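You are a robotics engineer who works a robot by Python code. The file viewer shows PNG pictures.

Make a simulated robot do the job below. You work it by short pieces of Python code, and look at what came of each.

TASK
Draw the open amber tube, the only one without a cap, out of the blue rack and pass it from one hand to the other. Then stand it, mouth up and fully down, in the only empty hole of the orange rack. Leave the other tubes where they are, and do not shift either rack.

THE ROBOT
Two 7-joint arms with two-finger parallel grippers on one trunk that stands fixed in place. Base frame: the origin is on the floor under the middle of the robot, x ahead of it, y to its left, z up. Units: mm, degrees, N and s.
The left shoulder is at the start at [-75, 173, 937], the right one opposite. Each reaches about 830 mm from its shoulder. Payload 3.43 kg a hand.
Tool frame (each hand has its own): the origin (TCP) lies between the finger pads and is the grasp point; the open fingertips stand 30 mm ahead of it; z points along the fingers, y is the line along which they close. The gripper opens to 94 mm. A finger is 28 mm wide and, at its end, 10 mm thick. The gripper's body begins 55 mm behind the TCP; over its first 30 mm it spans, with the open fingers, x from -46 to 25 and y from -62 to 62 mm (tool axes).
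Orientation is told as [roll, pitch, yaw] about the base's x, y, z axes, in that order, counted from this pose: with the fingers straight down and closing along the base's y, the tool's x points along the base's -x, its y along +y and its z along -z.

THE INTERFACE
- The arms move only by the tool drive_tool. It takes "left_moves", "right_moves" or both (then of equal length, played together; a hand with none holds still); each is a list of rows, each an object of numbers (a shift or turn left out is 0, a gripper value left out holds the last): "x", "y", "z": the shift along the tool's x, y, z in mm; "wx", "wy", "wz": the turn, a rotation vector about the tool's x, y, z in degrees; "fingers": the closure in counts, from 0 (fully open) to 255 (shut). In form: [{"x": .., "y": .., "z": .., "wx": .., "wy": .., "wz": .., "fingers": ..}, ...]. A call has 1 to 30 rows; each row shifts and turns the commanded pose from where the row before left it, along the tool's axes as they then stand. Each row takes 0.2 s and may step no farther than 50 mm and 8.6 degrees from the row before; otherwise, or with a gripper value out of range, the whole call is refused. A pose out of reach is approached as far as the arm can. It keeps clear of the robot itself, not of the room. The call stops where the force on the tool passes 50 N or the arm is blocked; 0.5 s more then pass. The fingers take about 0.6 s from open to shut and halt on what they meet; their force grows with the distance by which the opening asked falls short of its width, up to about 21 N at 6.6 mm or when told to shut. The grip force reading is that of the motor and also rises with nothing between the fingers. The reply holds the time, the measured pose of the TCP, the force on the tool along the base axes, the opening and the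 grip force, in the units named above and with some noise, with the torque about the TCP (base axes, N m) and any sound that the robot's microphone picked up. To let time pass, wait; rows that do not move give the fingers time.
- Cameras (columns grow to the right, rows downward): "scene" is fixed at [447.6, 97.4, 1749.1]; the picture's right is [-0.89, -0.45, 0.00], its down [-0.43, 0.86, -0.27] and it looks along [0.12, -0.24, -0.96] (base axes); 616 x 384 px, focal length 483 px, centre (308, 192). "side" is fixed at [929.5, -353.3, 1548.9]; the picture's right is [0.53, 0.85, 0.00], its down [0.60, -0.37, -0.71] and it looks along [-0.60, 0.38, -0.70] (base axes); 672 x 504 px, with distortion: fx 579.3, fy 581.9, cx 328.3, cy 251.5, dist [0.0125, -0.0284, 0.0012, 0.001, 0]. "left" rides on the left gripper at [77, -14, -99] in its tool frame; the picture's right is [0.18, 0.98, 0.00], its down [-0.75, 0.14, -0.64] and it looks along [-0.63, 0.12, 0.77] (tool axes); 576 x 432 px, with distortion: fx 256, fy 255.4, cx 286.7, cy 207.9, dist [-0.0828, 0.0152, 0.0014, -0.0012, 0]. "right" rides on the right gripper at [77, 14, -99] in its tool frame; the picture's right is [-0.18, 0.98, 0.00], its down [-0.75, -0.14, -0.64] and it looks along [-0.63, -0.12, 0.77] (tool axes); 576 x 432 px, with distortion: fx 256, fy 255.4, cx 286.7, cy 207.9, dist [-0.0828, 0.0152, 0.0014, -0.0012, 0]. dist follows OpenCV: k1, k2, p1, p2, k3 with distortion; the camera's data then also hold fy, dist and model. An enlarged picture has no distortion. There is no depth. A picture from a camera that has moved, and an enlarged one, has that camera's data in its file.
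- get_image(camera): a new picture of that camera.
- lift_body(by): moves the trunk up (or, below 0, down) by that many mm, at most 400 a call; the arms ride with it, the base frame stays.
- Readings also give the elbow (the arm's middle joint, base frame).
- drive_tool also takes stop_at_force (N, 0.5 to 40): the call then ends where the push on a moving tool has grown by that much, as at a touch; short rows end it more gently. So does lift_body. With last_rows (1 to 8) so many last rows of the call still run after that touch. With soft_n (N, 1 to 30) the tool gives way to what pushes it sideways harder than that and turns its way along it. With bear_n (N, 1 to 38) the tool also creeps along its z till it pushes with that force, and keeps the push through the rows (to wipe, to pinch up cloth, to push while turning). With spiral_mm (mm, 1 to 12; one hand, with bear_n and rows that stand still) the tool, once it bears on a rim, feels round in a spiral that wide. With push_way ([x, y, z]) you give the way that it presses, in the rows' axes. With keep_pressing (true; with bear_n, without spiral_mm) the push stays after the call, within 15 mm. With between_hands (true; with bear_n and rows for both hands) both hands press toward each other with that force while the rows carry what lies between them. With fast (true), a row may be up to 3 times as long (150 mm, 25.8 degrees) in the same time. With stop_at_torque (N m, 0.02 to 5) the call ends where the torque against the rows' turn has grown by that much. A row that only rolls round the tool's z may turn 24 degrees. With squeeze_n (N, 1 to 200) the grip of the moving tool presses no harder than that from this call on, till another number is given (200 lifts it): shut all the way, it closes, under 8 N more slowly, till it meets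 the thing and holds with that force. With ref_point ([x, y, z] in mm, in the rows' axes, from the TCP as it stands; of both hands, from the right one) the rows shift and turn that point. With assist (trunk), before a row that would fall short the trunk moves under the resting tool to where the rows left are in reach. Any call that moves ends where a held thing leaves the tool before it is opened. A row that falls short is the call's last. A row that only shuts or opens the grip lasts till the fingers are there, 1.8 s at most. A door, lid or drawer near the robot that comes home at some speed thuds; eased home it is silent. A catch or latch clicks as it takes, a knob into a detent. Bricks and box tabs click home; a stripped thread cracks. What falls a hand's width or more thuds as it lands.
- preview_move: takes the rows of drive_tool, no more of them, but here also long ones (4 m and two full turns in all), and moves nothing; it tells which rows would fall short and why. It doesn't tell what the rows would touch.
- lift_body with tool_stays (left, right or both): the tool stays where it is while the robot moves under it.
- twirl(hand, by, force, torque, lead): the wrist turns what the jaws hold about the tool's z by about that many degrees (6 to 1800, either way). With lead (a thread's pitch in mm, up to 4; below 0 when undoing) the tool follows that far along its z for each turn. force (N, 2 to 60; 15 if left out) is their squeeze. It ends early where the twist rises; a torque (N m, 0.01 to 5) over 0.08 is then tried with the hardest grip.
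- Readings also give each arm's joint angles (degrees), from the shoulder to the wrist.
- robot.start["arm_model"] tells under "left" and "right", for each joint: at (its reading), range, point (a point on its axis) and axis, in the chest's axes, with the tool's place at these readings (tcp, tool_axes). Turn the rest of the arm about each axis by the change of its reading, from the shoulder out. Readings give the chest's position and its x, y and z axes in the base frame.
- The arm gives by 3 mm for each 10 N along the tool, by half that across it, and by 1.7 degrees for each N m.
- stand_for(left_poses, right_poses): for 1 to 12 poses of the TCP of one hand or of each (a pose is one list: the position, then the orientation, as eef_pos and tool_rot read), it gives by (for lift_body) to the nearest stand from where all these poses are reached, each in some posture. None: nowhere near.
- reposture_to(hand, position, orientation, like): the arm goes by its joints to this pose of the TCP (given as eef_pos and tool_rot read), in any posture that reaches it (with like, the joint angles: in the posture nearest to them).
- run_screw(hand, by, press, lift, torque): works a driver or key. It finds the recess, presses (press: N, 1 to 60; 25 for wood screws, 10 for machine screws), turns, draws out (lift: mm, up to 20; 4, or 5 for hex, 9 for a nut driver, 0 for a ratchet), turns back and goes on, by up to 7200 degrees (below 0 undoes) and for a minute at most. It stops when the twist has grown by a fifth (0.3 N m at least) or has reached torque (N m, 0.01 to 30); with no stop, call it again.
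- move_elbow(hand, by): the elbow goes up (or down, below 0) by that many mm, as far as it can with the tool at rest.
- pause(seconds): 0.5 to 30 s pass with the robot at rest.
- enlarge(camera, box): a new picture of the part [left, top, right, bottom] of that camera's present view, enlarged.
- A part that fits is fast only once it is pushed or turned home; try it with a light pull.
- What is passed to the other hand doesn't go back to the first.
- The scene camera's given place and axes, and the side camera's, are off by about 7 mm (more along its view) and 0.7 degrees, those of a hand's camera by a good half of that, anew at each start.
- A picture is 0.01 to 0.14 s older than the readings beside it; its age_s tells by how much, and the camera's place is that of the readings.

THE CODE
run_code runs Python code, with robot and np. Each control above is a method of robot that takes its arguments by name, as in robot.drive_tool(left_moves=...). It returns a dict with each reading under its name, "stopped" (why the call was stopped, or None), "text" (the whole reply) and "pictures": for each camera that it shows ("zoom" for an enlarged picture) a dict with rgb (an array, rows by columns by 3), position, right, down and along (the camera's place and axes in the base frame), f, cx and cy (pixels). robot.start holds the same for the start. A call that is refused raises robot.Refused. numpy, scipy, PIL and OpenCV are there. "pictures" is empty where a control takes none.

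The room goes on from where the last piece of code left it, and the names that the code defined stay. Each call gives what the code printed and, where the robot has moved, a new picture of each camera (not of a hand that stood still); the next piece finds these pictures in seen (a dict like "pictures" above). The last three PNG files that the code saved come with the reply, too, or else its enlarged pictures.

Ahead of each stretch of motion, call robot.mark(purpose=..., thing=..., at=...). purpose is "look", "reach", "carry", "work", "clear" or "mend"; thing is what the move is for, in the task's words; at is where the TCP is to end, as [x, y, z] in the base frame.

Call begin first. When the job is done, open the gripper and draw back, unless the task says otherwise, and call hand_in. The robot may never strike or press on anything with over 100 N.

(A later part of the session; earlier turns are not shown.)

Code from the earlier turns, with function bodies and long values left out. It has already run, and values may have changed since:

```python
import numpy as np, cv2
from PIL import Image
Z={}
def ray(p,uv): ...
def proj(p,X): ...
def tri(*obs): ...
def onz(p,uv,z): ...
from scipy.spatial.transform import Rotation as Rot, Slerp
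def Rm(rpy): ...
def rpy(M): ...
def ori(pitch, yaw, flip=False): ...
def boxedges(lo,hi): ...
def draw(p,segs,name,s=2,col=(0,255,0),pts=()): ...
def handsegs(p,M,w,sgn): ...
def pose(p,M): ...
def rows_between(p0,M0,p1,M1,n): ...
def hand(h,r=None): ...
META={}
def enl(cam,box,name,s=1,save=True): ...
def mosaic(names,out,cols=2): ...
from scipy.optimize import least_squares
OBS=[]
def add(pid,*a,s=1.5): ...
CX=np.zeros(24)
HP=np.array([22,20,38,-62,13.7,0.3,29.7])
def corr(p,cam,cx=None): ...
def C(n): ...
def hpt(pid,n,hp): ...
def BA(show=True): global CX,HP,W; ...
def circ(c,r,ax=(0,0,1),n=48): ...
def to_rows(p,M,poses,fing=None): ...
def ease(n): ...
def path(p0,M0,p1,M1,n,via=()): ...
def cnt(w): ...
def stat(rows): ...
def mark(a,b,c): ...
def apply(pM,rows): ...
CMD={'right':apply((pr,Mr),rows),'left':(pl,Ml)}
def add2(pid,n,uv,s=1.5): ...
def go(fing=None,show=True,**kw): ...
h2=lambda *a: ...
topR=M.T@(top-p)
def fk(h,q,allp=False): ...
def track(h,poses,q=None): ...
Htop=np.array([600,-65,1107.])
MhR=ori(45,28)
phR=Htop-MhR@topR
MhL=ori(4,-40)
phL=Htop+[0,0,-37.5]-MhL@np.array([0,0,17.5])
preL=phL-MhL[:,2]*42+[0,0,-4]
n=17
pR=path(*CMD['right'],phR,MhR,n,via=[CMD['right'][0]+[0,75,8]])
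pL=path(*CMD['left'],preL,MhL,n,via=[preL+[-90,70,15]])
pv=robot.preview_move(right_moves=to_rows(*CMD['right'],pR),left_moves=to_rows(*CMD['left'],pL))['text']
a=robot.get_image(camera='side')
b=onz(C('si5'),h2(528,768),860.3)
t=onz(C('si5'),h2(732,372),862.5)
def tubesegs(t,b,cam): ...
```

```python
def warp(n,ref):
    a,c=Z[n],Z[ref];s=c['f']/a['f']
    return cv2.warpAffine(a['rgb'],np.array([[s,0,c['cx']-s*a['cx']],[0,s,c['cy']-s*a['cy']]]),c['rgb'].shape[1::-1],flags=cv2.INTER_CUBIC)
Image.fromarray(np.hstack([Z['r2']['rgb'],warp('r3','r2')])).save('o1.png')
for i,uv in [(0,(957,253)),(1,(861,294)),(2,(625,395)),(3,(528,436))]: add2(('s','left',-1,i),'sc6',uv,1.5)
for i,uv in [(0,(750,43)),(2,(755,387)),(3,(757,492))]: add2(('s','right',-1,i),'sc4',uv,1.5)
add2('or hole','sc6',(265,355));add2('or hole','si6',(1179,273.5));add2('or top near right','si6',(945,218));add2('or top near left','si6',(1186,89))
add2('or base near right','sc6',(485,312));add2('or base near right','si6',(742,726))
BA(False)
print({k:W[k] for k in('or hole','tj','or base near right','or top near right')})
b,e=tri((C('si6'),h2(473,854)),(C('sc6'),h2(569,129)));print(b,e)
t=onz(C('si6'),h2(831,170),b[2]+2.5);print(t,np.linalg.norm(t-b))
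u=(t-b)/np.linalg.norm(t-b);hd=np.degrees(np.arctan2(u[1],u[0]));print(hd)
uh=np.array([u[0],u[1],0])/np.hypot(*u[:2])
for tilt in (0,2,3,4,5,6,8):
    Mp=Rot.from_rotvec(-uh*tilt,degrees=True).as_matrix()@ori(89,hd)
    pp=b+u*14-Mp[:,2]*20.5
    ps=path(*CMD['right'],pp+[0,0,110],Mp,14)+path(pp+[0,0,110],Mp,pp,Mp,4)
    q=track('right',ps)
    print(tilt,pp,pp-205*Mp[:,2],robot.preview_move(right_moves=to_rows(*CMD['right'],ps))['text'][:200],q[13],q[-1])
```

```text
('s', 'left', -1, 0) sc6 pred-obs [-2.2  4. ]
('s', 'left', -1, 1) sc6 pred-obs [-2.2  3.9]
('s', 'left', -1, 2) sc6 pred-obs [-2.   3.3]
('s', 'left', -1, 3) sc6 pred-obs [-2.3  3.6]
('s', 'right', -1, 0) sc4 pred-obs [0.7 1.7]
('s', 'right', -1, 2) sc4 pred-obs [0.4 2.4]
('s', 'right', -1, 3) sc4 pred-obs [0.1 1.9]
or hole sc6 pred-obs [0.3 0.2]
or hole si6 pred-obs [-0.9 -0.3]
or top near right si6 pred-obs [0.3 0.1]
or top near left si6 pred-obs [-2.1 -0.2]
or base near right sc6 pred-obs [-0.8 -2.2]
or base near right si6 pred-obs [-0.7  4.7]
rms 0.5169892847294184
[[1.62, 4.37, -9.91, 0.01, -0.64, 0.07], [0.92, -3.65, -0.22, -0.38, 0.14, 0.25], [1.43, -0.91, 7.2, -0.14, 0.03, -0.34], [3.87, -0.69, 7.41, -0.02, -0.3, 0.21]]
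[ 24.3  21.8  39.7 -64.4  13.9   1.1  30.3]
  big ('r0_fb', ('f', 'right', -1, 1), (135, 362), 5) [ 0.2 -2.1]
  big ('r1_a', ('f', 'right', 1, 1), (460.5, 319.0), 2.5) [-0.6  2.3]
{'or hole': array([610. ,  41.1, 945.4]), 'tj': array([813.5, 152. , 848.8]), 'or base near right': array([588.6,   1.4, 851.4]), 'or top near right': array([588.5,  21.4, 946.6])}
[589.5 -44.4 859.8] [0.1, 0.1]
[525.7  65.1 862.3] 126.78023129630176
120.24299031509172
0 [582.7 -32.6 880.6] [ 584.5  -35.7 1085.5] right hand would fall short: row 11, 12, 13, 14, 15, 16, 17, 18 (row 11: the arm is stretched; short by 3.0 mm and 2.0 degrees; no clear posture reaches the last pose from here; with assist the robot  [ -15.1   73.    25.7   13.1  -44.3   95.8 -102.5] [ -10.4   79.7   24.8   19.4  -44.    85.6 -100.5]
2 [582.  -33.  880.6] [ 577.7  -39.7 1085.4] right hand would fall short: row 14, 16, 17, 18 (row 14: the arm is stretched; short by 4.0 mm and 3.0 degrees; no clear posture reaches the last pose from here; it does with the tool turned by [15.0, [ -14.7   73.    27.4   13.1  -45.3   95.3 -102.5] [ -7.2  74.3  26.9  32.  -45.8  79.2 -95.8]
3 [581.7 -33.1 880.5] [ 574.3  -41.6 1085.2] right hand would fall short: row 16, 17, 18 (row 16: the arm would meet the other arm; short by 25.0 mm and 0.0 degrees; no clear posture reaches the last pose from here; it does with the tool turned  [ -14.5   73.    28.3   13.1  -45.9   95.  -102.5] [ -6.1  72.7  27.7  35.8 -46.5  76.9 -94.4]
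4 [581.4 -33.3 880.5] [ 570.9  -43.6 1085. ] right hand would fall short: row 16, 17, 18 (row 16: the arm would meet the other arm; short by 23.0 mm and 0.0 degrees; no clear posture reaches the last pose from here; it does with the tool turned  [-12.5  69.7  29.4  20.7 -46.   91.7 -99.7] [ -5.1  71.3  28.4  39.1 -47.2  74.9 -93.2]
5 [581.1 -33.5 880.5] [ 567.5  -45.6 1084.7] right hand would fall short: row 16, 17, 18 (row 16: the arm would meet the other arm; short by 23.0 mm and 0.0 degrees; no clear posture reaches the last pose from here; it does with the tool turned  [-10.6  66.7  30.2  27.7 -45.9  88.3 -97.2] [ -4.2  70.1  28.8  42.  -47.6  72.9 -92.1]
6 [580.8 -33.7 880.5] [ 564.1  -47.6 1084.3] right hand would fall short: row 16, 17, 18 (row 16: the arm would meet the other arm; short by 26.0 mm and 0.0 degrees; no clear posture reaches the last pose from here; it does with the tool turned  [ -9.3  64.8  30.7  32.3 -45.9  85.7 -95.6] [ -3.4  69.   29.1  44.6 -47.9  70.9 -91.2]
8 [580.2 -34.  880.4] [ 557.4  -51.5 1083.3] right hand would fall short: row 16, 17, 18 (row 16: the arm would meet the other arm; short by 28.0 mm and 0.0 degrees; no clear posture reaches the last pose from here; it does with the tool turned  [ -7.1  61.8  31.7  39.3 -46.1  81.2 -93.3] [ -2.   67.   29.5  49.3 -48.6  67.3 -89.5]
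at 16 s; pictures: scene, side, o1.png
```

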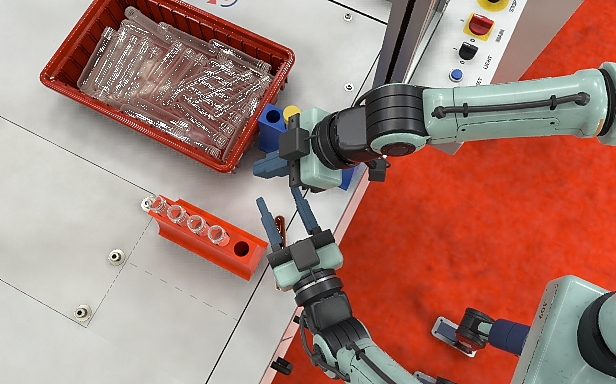

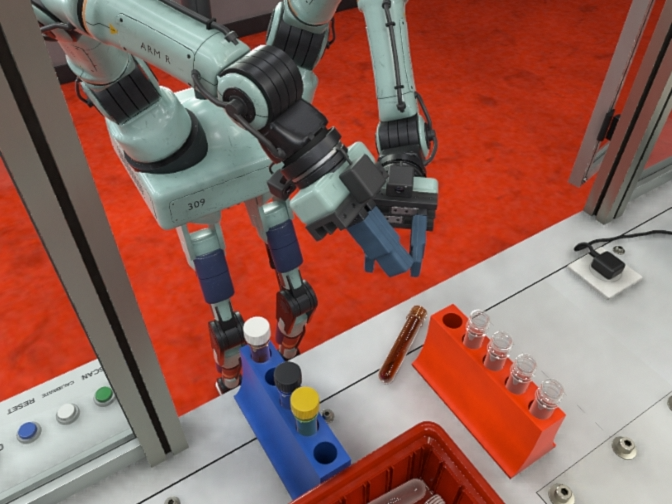

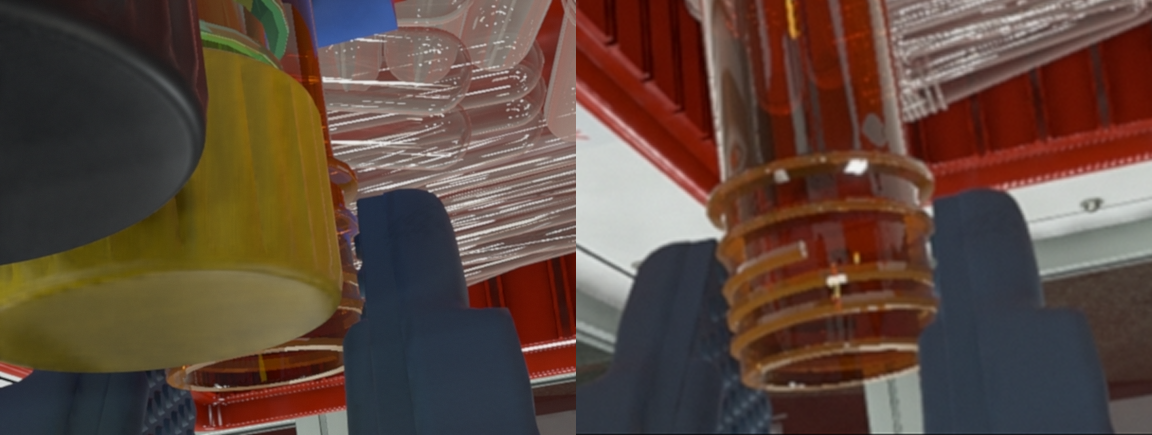

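```python
from scipy.spatial import cKDTree
def boxpts(lo,hi,st=4):
    g=[np.linspace(a,c,max(2,int(np.ceil((c-a)/st))+1)) for a,c in zip(lo,hi)]
    X=np.stack(np.meshgrid(*g,indexing='ij'),-1).reshape(-1,3)
    return X[((X==lo)|(X==hi)).any(1)]
def handpts(w,sgn):
    P={}
    f=np.vstack([boxpts([-14,w/2,5],[14,w/2+10,30.3],2.5),boxpts([-14,w/2,-57],[14,w/2+16,5])])
    P['fingers']=np.vstack([f,f*[1,-1,1]])
    P['body']=np.vstack([boxpts([-25,-50,-105],[25,50,-55]),boxpts([-46,-17,-95],[-25,17,-55])])
    P['wrist']=np.array([[45*np.cos(a),45*np.sin(a),z] for a in np.linspace(0,6.28,40) for z in np.linspace(-250,-105,20)])
    c=np.array([84,15.3*sgn,-107.5]);P['cam']=boxpts(c-16,c+16)
    return P
def dbox(X,lo,hi): return np.linalg.norm(np.maximum(0,np.maximum(np.array(lo)-X,X-np.array(hi))),axis=1)
def dcyl(X,c,r,top): return np.hypot(np.maximum(0,np.linalg.norm(X[:,:2]-c,axis=1)-r),np.maximum(0,X[:,2]-top))
def drack(X,x0,y0): return np.min([dbox(X,[x0,y0-hw,840],[x0+196,y0+hw,z]) for hw,z in((40,856),(35,864),(29,880),(23,905),(20,947.5))],0)
def room(X):
    return {'orange':drack(X,588.3,41).min(),'blue':drack(X,501,-197.5).min(),
     'clear':min(dcyl(X,[650+38.3*i,41],14,996).min() for i in range(4)),'caps':min(dcyl(X,[x,-197.5],16,999).min() for x in(520,595,633.5)),
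     'bin':dbox(X,[700,-330,840],[1100,-60,945]).min(),'table':dbox(X,[478,-900,0],[1500,900,848.3]).min(),'post':dbox(X,[480,-400,840],[535,-315,2000]).min()}
def tubepts(tT,bT):
    ax=(tT-bT)/np.linalg.norm(tT-bT)
    return np.array([a for s in np.linspace(-.08,1,24) for a,_ in circ(bT+(tT-bT)*s,14 if s>.8 else 11.7,ax,24)])
def check(R_=None,L_=None,wr=40,wl=42,tR=None,tL=None):
    n=len(R_ or L_);R_=R_ or [CMD['right']]*n;L_=L_ or [CMD['left']]*n
    HR,HL=handpts(wr,1),handpts(wl,-1)
    if tR is not None: HR['tube']=tubepts(*tR)
    if tL is not None: HL['tube']=tubepts(*tL)
    best={}
    for i,((p,M),(q,N)) in enumerate(zip(R_,L_)):
        A={k:p+v@M.T for k,v in HR.items()};B={k:q+v@N.T for k,v in HL.items()};d={}
        for nm,H in(('R',A),('L',B)):
            for k,X in H.items():
                for o,v in room(X).items(): d[nm+k+'-'+o]=v
        for k,X in A.items():
            tr=cKDTree(X)
            for j,Y in B.items(): d['R'+k+'-L'+j]=tr.query(Y,distance_upper_bound=60)[0].min()
        for k,v in d.items():
            if v<best.get(k,(40,))[0]: best[k]=(round(float(v),1),i)
    return best
Mp=Rot.from_rotvec(-uh*5,degrees=True).as_matrix()@ori(89,hd)
pp=b+u*14-Mp[:,2]*20.5
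pre2=pp-Mp[:,2]*36
n=18
pR=path(*CMD['right'],pre2,Mp,n,via=[[565,-70,1040],pre2+[-14,-12,55]])
wL=np.array([465,70,1120.])
pL=path(*CMD['left'],wL,MhL,9);pL+=[pL[-1]]*(n-9)
print(check(pR,pL,36));print(check(path(pre2,Mp,pp,Mp,3),[pL[-1]]*3,36))
print(stat(to_rows(*CMD['right'],pR)),robot.preview_move(right_moves=to_rows(*CMD['right'],pR+[(pp,Mp)]),left_moves=to_rows(*CMD['left'],pL+pL[-1:]))['text'])
print([round(q[3]) for q in track('right',pR)])
```

```text
{'Rfingers-Lfingers': (9.7, 1), 'Rbody-Lfingers': (25.3, 3), 'Rcam-caps': (30.7, 11), 'Rfingers-orange': (21.6, 17), 'Rfingers-table': (35.2, 17), 'Rbody-orange': (31.3, 17)}
{'Rfingers-orange': (6.6, 2), 'Rfingers-table': (0.0, 2), 'Rbody-orange': (11.1, 2), 'Rcam-caps': (38.7, 0), 'Rbody-clear': (38.3, 2)}
(np.float64(15.252968639683576), np.float64(6.470365274245939)) every row is in reach
[78, 78, 78, 78, 77, 75, 74, 72, 69, 67, 64, 61, 57, 54, 49, 46, 43, 42]
at 16 s; pictures: scene, side
```

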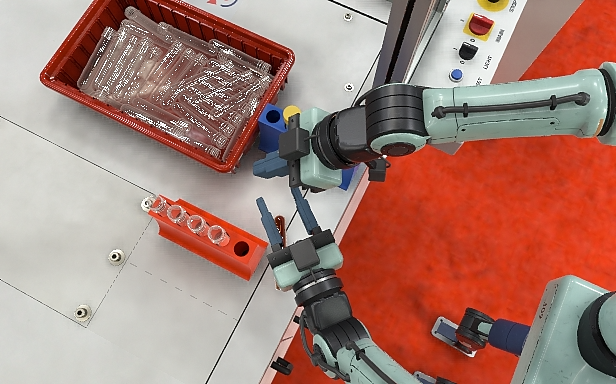

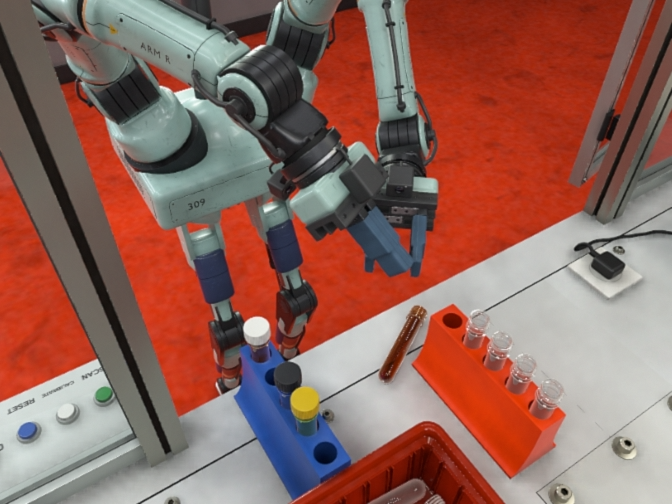

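```python
pR=[CMD['right']]*2+path(*CMD['right'],pre2,Mp,18,via=[[565,-70,1040],pre2+[-14,-12,55]])
pL=path(*CMD['left'],wL,MhL,9,via=[CMD['left'][0]-MhL[:,2]*60]);pL+=[pL[-1]]*11
pv=robot.preview_move(right_moves=to_rows(*CMD['right'],pR),left_moves=to_rows(*CMD['left'],pL))['text'];print(pv,check(pR,pL,36))
if pv=='every row is in reach':
    mark('mend','open amber tube',pp)
    r=go(left=pL,right=pR,fing={'right':[255]*4+[cnt(36)]*16})
    enl('side',[345,315,457,399],'si7',2);enl('right',[190,130,390,280],'r7',2)
```

```text
every row is in reach {'Rfingers-Lfingers': (13.2, 0), 'Rcam-caps': (30.7, 13), 'Rfingers-orange': (21.6, 19), 'Rfingers-table': (35.2, 19), 'Rbody-orange': (31.3, 19)}
t: 20.4
left_eef_pos: [464.7, 66.9, 1119.6]
left_tool_rot: [1.4, -86.1, -41.4]
left_wrist_force: [-0.5, 0.4, 1.2]
left_torque: [0.02, 0.01, 0.02]
left_width: 41.8
left_grasp_force: 0.0
left_joint angles: [-27.8, 14.4, -29.2, 127.1, -52.6, -52.4, 18.3]
left_elbow: [103.6, 244.6, 1350.3]
right_eef_pos: [578.3, -34.5, 916.6]
right_tool_rot: [-5.0, -1.0, 120.5]
right_wrist_force: [0.4, -0.2, -0.1]
right_torque: [0.03, -0.01, 0.0]
right_width: 35.9
right_grasp_force: 0.0
right_joint angles: [-5.0, 67.0, 29.8, 42.1, -47.2, 76.2, -92.2]
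right_elbow: [289.7, -164.7, 1143.5]
left joints allow a turn about the tool's z of: [290.0, -160.0]
right joints allow a turn about the tool's z of: [280.0, -80.0]
trunk travel left (down, up): [-332.0, 3.0]
chest position: [-52.6, 0.2, 1060.4]
chest axes: [[0.9973, 0.0, -0.073], [0.0, 1.0, 0.0], [0.073, 0.0, 0.9973]]
stopped: None {'left': array([-0.3, -3.1, -0.4]), 'right': array([-0.4,  1.1,  0.3])}
at 20 s; pictures: scene, right, left, side, si7.png, r7.png
```

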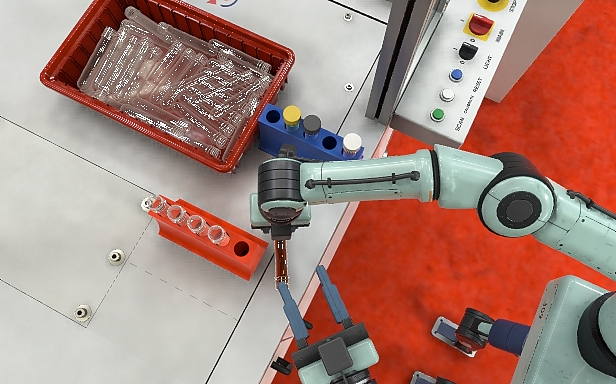

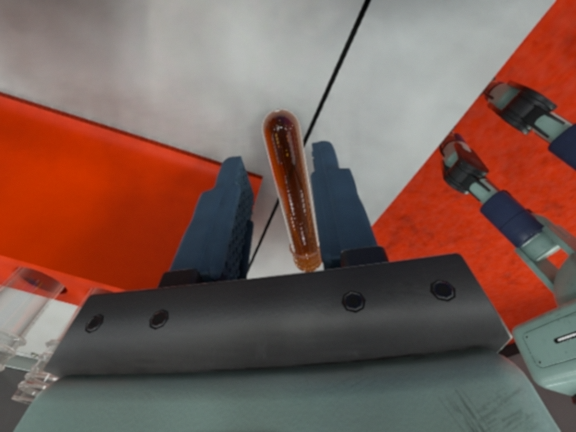

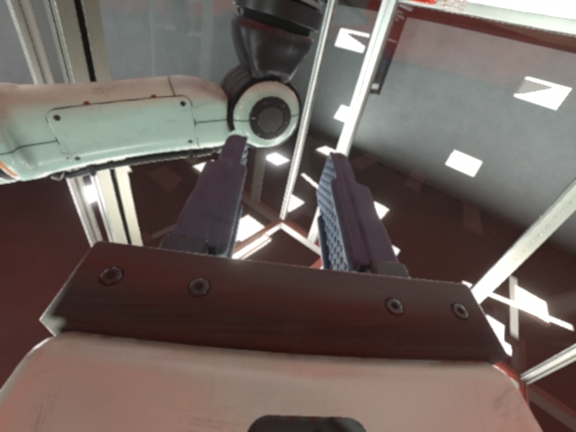

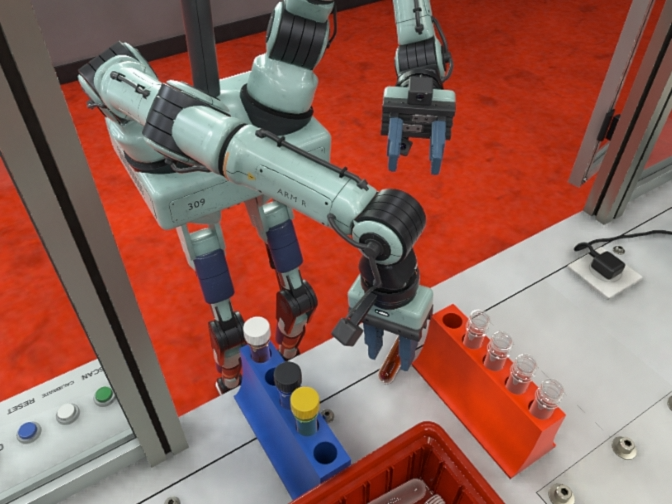

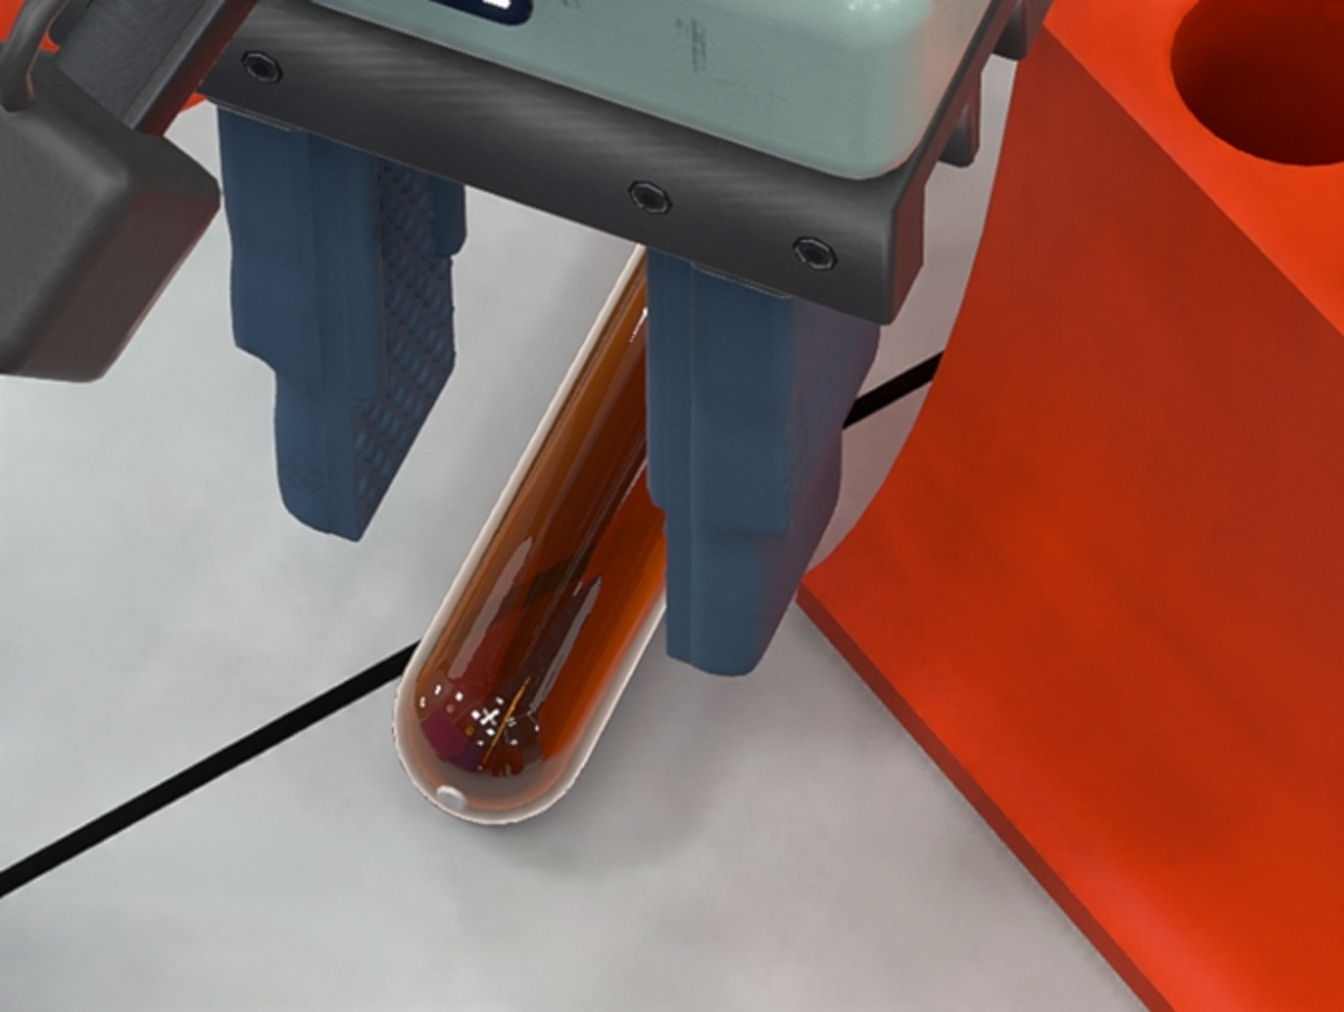

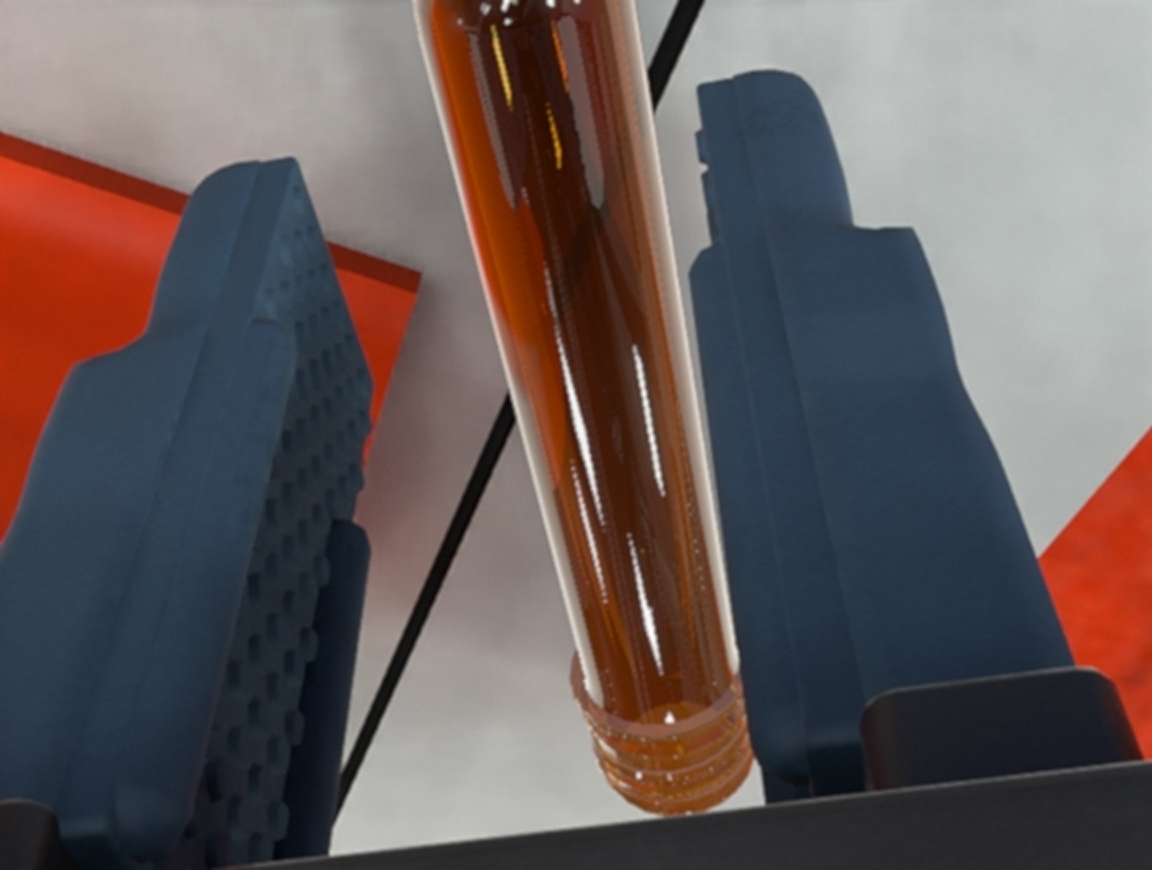

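```python
for i,uv in [(0,(814,253)),(1,(649,197)),(2,(262,66))]: add2(('s','right',1,i),'si7',uv,1.5)
add2(('f','right',1,1),'si7',(359,542),2.5);add2(('f','right',-1,1),'si7',(456,365),2.5);add2(('f','right',1,-1),'si7',(666,656),2.5)
add2('or base near right','r7',(417,292),2)
add2('fb','si7',(495,727));add2('fb','sc6',(569,129))
BA(False);b=W['fb'];print(b,W['or hole'],W['or base near right'])
print('table z',tri((C('r7'),h2(422,272)),(C('si7'),h2(797,600))))
t=onz(C('si6'),h2(831,170),b[2]+2.5)
enl('right',[200,95,400,285],'r7b',save=False)
draw(C('r7b'),tubesegs(t,b,C('r7b')),'o1.png')
p,M=hand('right');print(M.T@(b-p),M.T@(t-p))
```

```text
('s', 'right', 1, 0) si7 pred-obs [-4.3 -7. ]
('s', 'right', 1, 1) si7 pred-obs [-4.3 -6.9]
('s', 'right', 1, 2) si7 pred-obs [-5.2 -7.1]
('f', 'right', 1, 1) si7 pred-obs [-6.  -8.2]
('f', 'right', -1, 1) si7 pred-obs [-5.7 -9.1]
('f', 'right', 1, -1) si7 pred-obs [-4.7 -8.8]
or base near right r7 pred-obs [ -7.8 -13.7]
rms 0.6695495446288083
[[-1.06, 4.13, -8.42, -0.0, -0.39, -0.01], [1.56, 0.24, 2.48, -0.0, 0.06, 0.29], [1.59, -0.69, 7.33, -0.15, -0.07, -0.28], [3.74, -0.51, 7.49, -0.04, -0.23, 0.16]]
[ 24.3  21.7  39.6 -64.5  13.8   0.8  29.5]
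  big ('si_or', 'or base near right', (130, 196), 1.2) [-0.3 -2.2]
  big ('r1_a', ('f', 'right', 1, 1), (460.5, 319.0), 2.5) [-1.   2.8]
  big ('r7', 'or base near right', (208.5, 146.0), 2) [-1.1 -3.9]
[587.9 -44.9 861.6] [608.6  40.4 946.8] [586.6   1.1 854. ]
table z (array([585.8,   2.5, 848.9]), [0.9, 0.9])
[14.8  1.8 54.8] [-112.3    1.4   54.6]
at 20 s; pictures: o1.png
```

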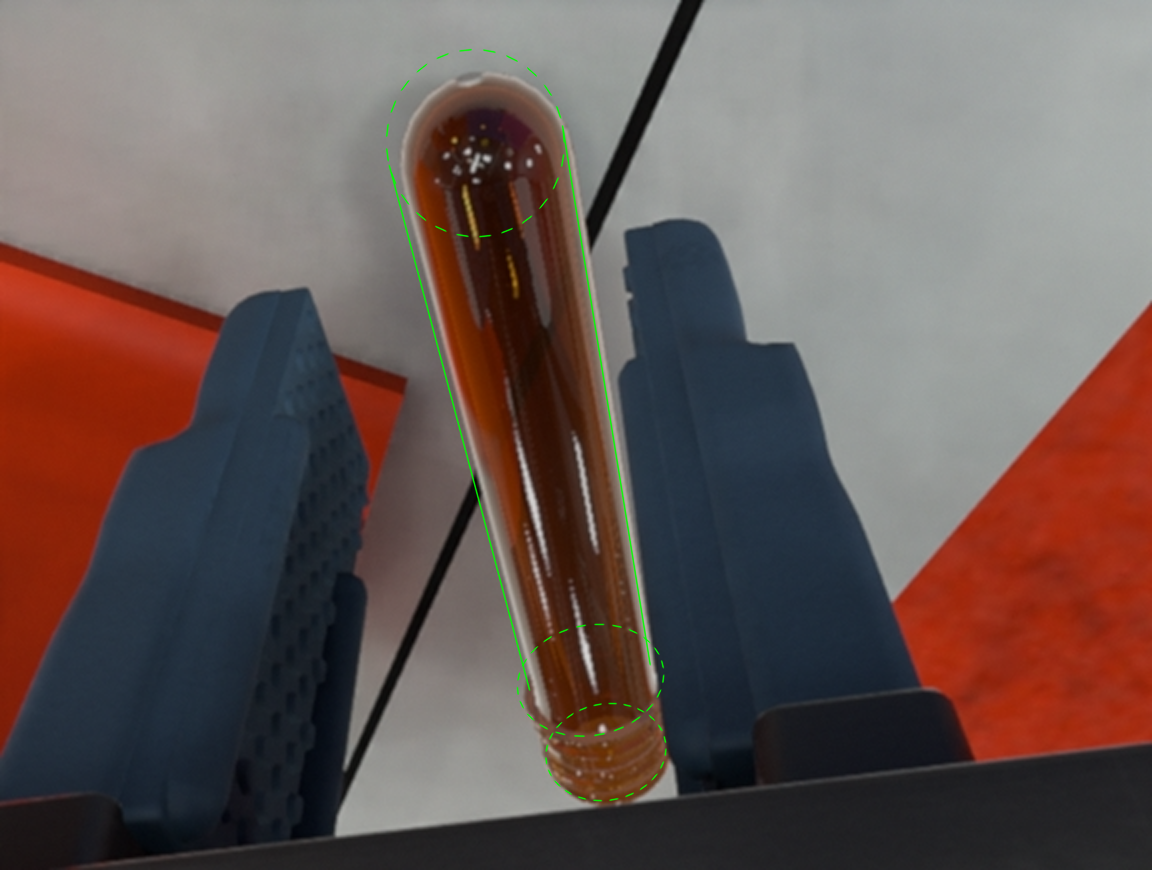

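```python
PO={}
def pkey(h,n): return (h,)+tuple(np.round(META[n][h][0],1))
def offs(key,po):
    o=po.get(key,np.zeros(6));return o[:3],Rot.from_rotvec(o[3:],degrees=True).as_matrix()
def Cx(n,cx,po):
    cam=META[n]['cam'];q=corr(Z[n],cam,cx)
    if cam in('left','right'):
        d,Q=offs(pkey(cam,n),po);p=META[n][cam][0]
        q['position']=p+d+Q@(q['position']-p)
        for k in('right','down','along'): q[k]=Q@q[k]
    return q
def C(n): return Cx(n,CX,PO)
def true(h,n,po=None):
    d,Q=offs(pkey(h,n),PO if po is None else po);p,M=META[n][h];return p+d,Q@M
def hpt(pid,n,hp,po=None):
    t,h,sx,i=pid;p,M=true(h,n,po);w=META[n][h[0]+'w']
    v=[sx*hp[0],[-hp[2],-hp[1],hp[1],hp[2]][i],hp[3]] if t=='s' else [sx*hp[4],i*(w/2+hp[5]),hp[6]]
    return p+M@np.array(v)
def BA(show=()):
    global CX,HP,W,PO
    ids=sorted({o[1] for o in OBS if isinstance(o[1],str)})
    X0=[tri(*[(C(o[0]),o[2]) for o in OBS if o[1]==k])[0] for k in ids]
    pics=sorted({o[0] for o in OBS})
    keys=sorted({pkey(o[1][1],o[0]) for o in OBS if not isinstance(o[1],str)}|{pkey(META[n]['cam'],n) for n in pics if META[n]['cam'] in('left','right')})
    sig=np.array([5,5,8,.5,.5,.5]*2+[3,3,5,.35,.35,.35]*2);K=31+6*len(keys);ix={k:i for i,k in enumerate(ids)}
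    def f(x):
        po=dict(zip(keys,x[31:K].reshape(-1,6)))
        cs={n:Cx(n,x[:24],po) for n in pics};hp=x[24:31];X=x[K:].reshape(-1,3)
        r=[(proj(cs[n],X[ix[k]] if isinstance(k,str) else hpt(k,n,hp,po))-uv)/s for n,k,uv,s in OBS]
        return np.concatenate(r+[x[:24]/sig,(hp-[22,20,38,-62,13.7,0.3,29.7])/[5,5,5,5,.7,1,1],(x[31:K].reshape(-1,6)/[1,1,1,.15,.15,.15]).ravel()])
    s=least_squares(f,np.concatenate([CX,HP,np.ravel([PO.get(k,np.zeros(6)) for k in keys]),np.ravel(X0)]),max_nfev=6)
    CX=s.x[:24];HP=s.x[24:31];PO=dict(zip(keys,s.x[31:K].reshape(-1,6)));W=dict(zip(ids,s.x[K:].reshape(-1,3)))
    print('rms',np.sqrt(np.mean(s.fun**2)),HP)
    for k in keys: print('  ',k[0],np.array(k[1:]),np.round(PO[k],2).tolist())
    for k in show: print(k,W[k])
    for i,o in enumerate(OBS):
        if np.abs(s.fun[2*i:2*i+2]).max()>2: print('  big',o,s.fun[2*i:2*i+2])
OBS[:]=[o for o in OBS if not(o[1]=='or base near right' and o[0] in('si_or','l0_or'))]
add2('fb','r7b',(483,157),2)
BA(['fb','or hole','tj','or base near right'])
b=W['fb'];t=onz(C('si6'),h2(831,170),b[2]+3)
tz=tri((C('r7'),h2(422,272)),(C('si7'),h2(797,600)));print('table',tz)
p,M=true('right','r7');print(M.T@(b-p),M.T@(t-p))
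c=C('si7');print('bottom dia',(592-394)/2*((b-c['position'])@c['along'])/c['f'])
```

```text
fb r7b pred-obs [-3.7 -5.8]
rms 0.4300589646992859 [ 24.2  21.7  39.5 -64.7  13.9   0.9  29.5]
   left [ 283.2   91.  1178.7] [-0.55, -0.14, 0.81, 0.04, -0.06, 0.05]
   left [ 554.9  -25.6 1069.2] [-0.33, -0.79, 0.11, 0.01, 0.0, 0.03]
   right [ 363.8 -228.  1117. ] [0.13, 0.24, 0.04, 0.0, 0.04, -0.04]
   right [578.3 -34.5 916.6] [0.8, -0.09, -0.15, -0.1, -0.04, -0.04]
   right [ 589.9  -69.1 1117.7] [0.24, 0.12, -0.02, -0.0, 0.01, 0.01]
   right [ 661.6 -196.2 1042.1] [-0.25, 0.47, -0.86, -0.03, 0.02, -0.08]
fb [587.5 -44.1 860.6]
or hole [608.5  41.  946.4]
tj [810.7 152.  849.3]
or base near right [586.5   1.8 853.8]
  big ('r1_a', ('f', 'right', 1, 1), (460.5, 319.0), 2.5) [-0.9  2.6]
table (array([586.5,   2.3, 849.2]), [0.5, 0.5])
[13.3  2.4 55.7] [-113.5    1.9   54.7]
bottom dia 22.881473847260065
at 20 s; pictures: none, as the robot has not moved
```

```python
tgt=CMD['right'][0]+Mp@np.array([-1,2.3,35.5])
mark('mend','open amber tube',tgt)
r=go(right=path(*CMD['right'],tgt,Mp,7,via=[CMD['right'][0]+Mp@np.array([-1,2.8,12])]),stop_at_force=4,show=False)
print(r['right_eef_pos'],r['right_wrist_force'],r['right_torque'])
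if np.linalg.norm(hand('right')[0]-tgt)<2.5 and np.linalg.norm(r['right_wrist_force'])<8:
    r=go(right=[CMD['right']],fing={'right':255},squeeze_n=20)
enl('side',[345,315,457,399],'si8');enl('right',[190,120,390,285],'r8');
```

```text
stopped: None {'right': array([ 0.4, -0.2,  1.3])}
[579.0, -34.0, 882.1] [0.1, 0.1, 1.2] [-0.04, 0.03, -0.02]
t: 23.0
left_eef_pos: [464.6, 66.8, 1119.6]
left_tool_rot: [1.5, -86.0, -41.4]
left_wrist_force: [0.0, 0.2, 0.5]
left_mean force: [-0.07, 0.03, -0.01]
left_torque: [-0.05, 0.01, 0.01]
left_width: 41.8
left_grasp_force: 0.0
left_joint angles: [-27.8, 14.4, -29.2, 127.1, -52.6, -52.4, 18.3]
left_elbow: [103.6, 244.6, 1350.3]
right_eef_pos: [577.8, -33.7, 881.3]
right_tool_rot: [-5.0, -1.0, 120.4]
right_wrist_force: [0.2, -0.8, 2.1]
right_mean force: [-0.05, -0.17, 1.34]
right_torque: [0.0, 0.04, -0.02]
right_width: 22.3
right_grasp_force: 21.3
right_joint angles: [-3.7, 69.0, 28.8, 44.4, -47.7, 72.0, -91.2]
right_elbow: [293.0, -165.1, 1128.7]
right joints allow a turn about the tool's z of: [280.0, -80.0]
trunk travel left (down, up): [-332.0, 3.0]
chest position: [-52.6, 0.2, 1060.4]
chest axes: [[0.9973, 0.0, -0.0729], [0.0, 1.0, 0.0], [0.0729, 0.0, 0.9973]]
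stopped: None {'right': array([-0.8,  0.1,  0.5])}
at 23 s; pictures: scene, right, side, si8.png, r8.png
```

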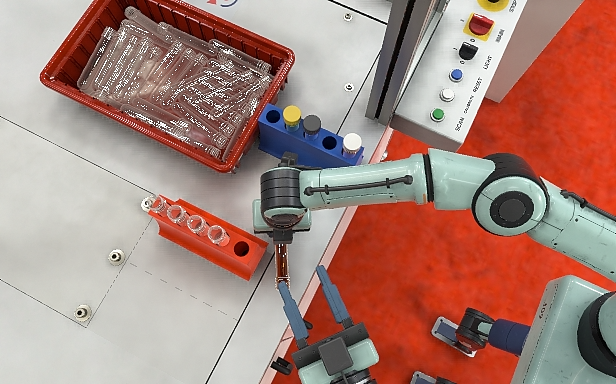

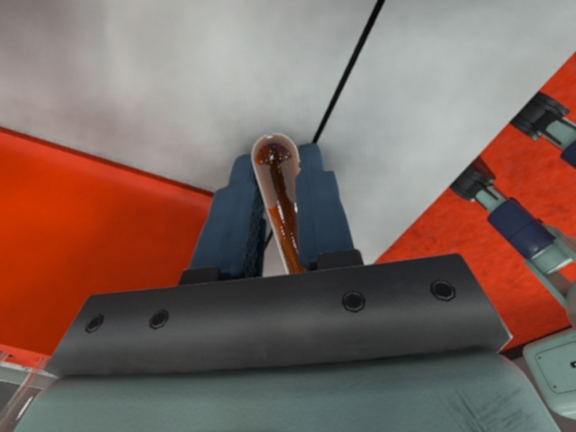

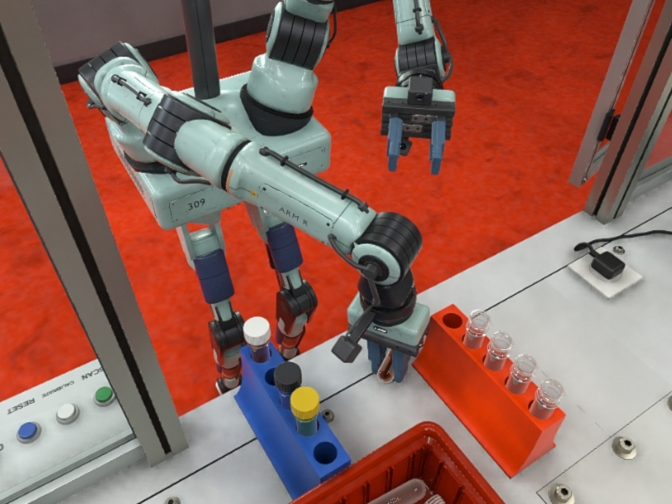

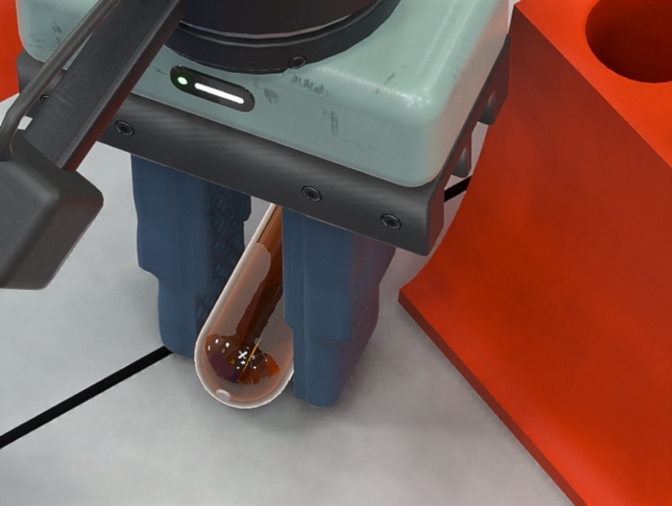

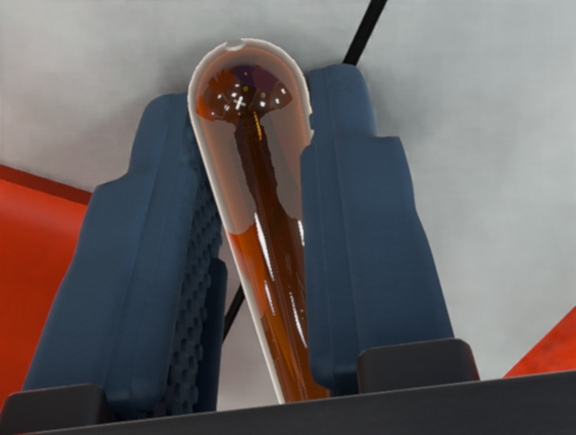

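```python
tgt=CMD['right'][0]-Mp[:,2]*40+[0,-3,0]
mark('mend','open amber tube',tgt)
r=go(right=path(*CMD['right'],tgt,Mp,6),show=False)
print(r['right_eef_pos'],r['right_width'],r['right_grasp_force'],r['right_wrist_force'])
enl('right',[190,120,390,285],'r9',save=False)
enl('side',[330,270,470,400],'si9',2);enl('scene',[225,215,345,300],'sc9',2)
enl('right',[190,120,390,285],'r9b',save=False)
mosaic(['r8','r9b'],'m1.png')
for n_ in('r9','r9b'):
    a=cv2.cvtColor(Z['r8']['rgb'],cv2.COLOR_RGB2GRAY)[60:140,195:295];c=cv2.cvtColor(Z[n_]['rgb'],cv2.COLOR_RGB2GRAY)
    print(cv2.minMaxLoc(cv2.matchTemplate(c,a,cv2.TM_CCOEFF_NORMED))[1::2])
```

```text
stopped: None {'right': array([-0.5,  0.7,  1.1])}
[575.4, -38.5, 921.7] 22.3 20.6 [0.0, -0.5, -0.4]
(435, 576, 3)
(0.74123215675354, (195, 60))
(0.7409157752990723, (195, 60))
at 25 s; pictures: scene, right, side, si9.png, sc9.png, m1.png
```

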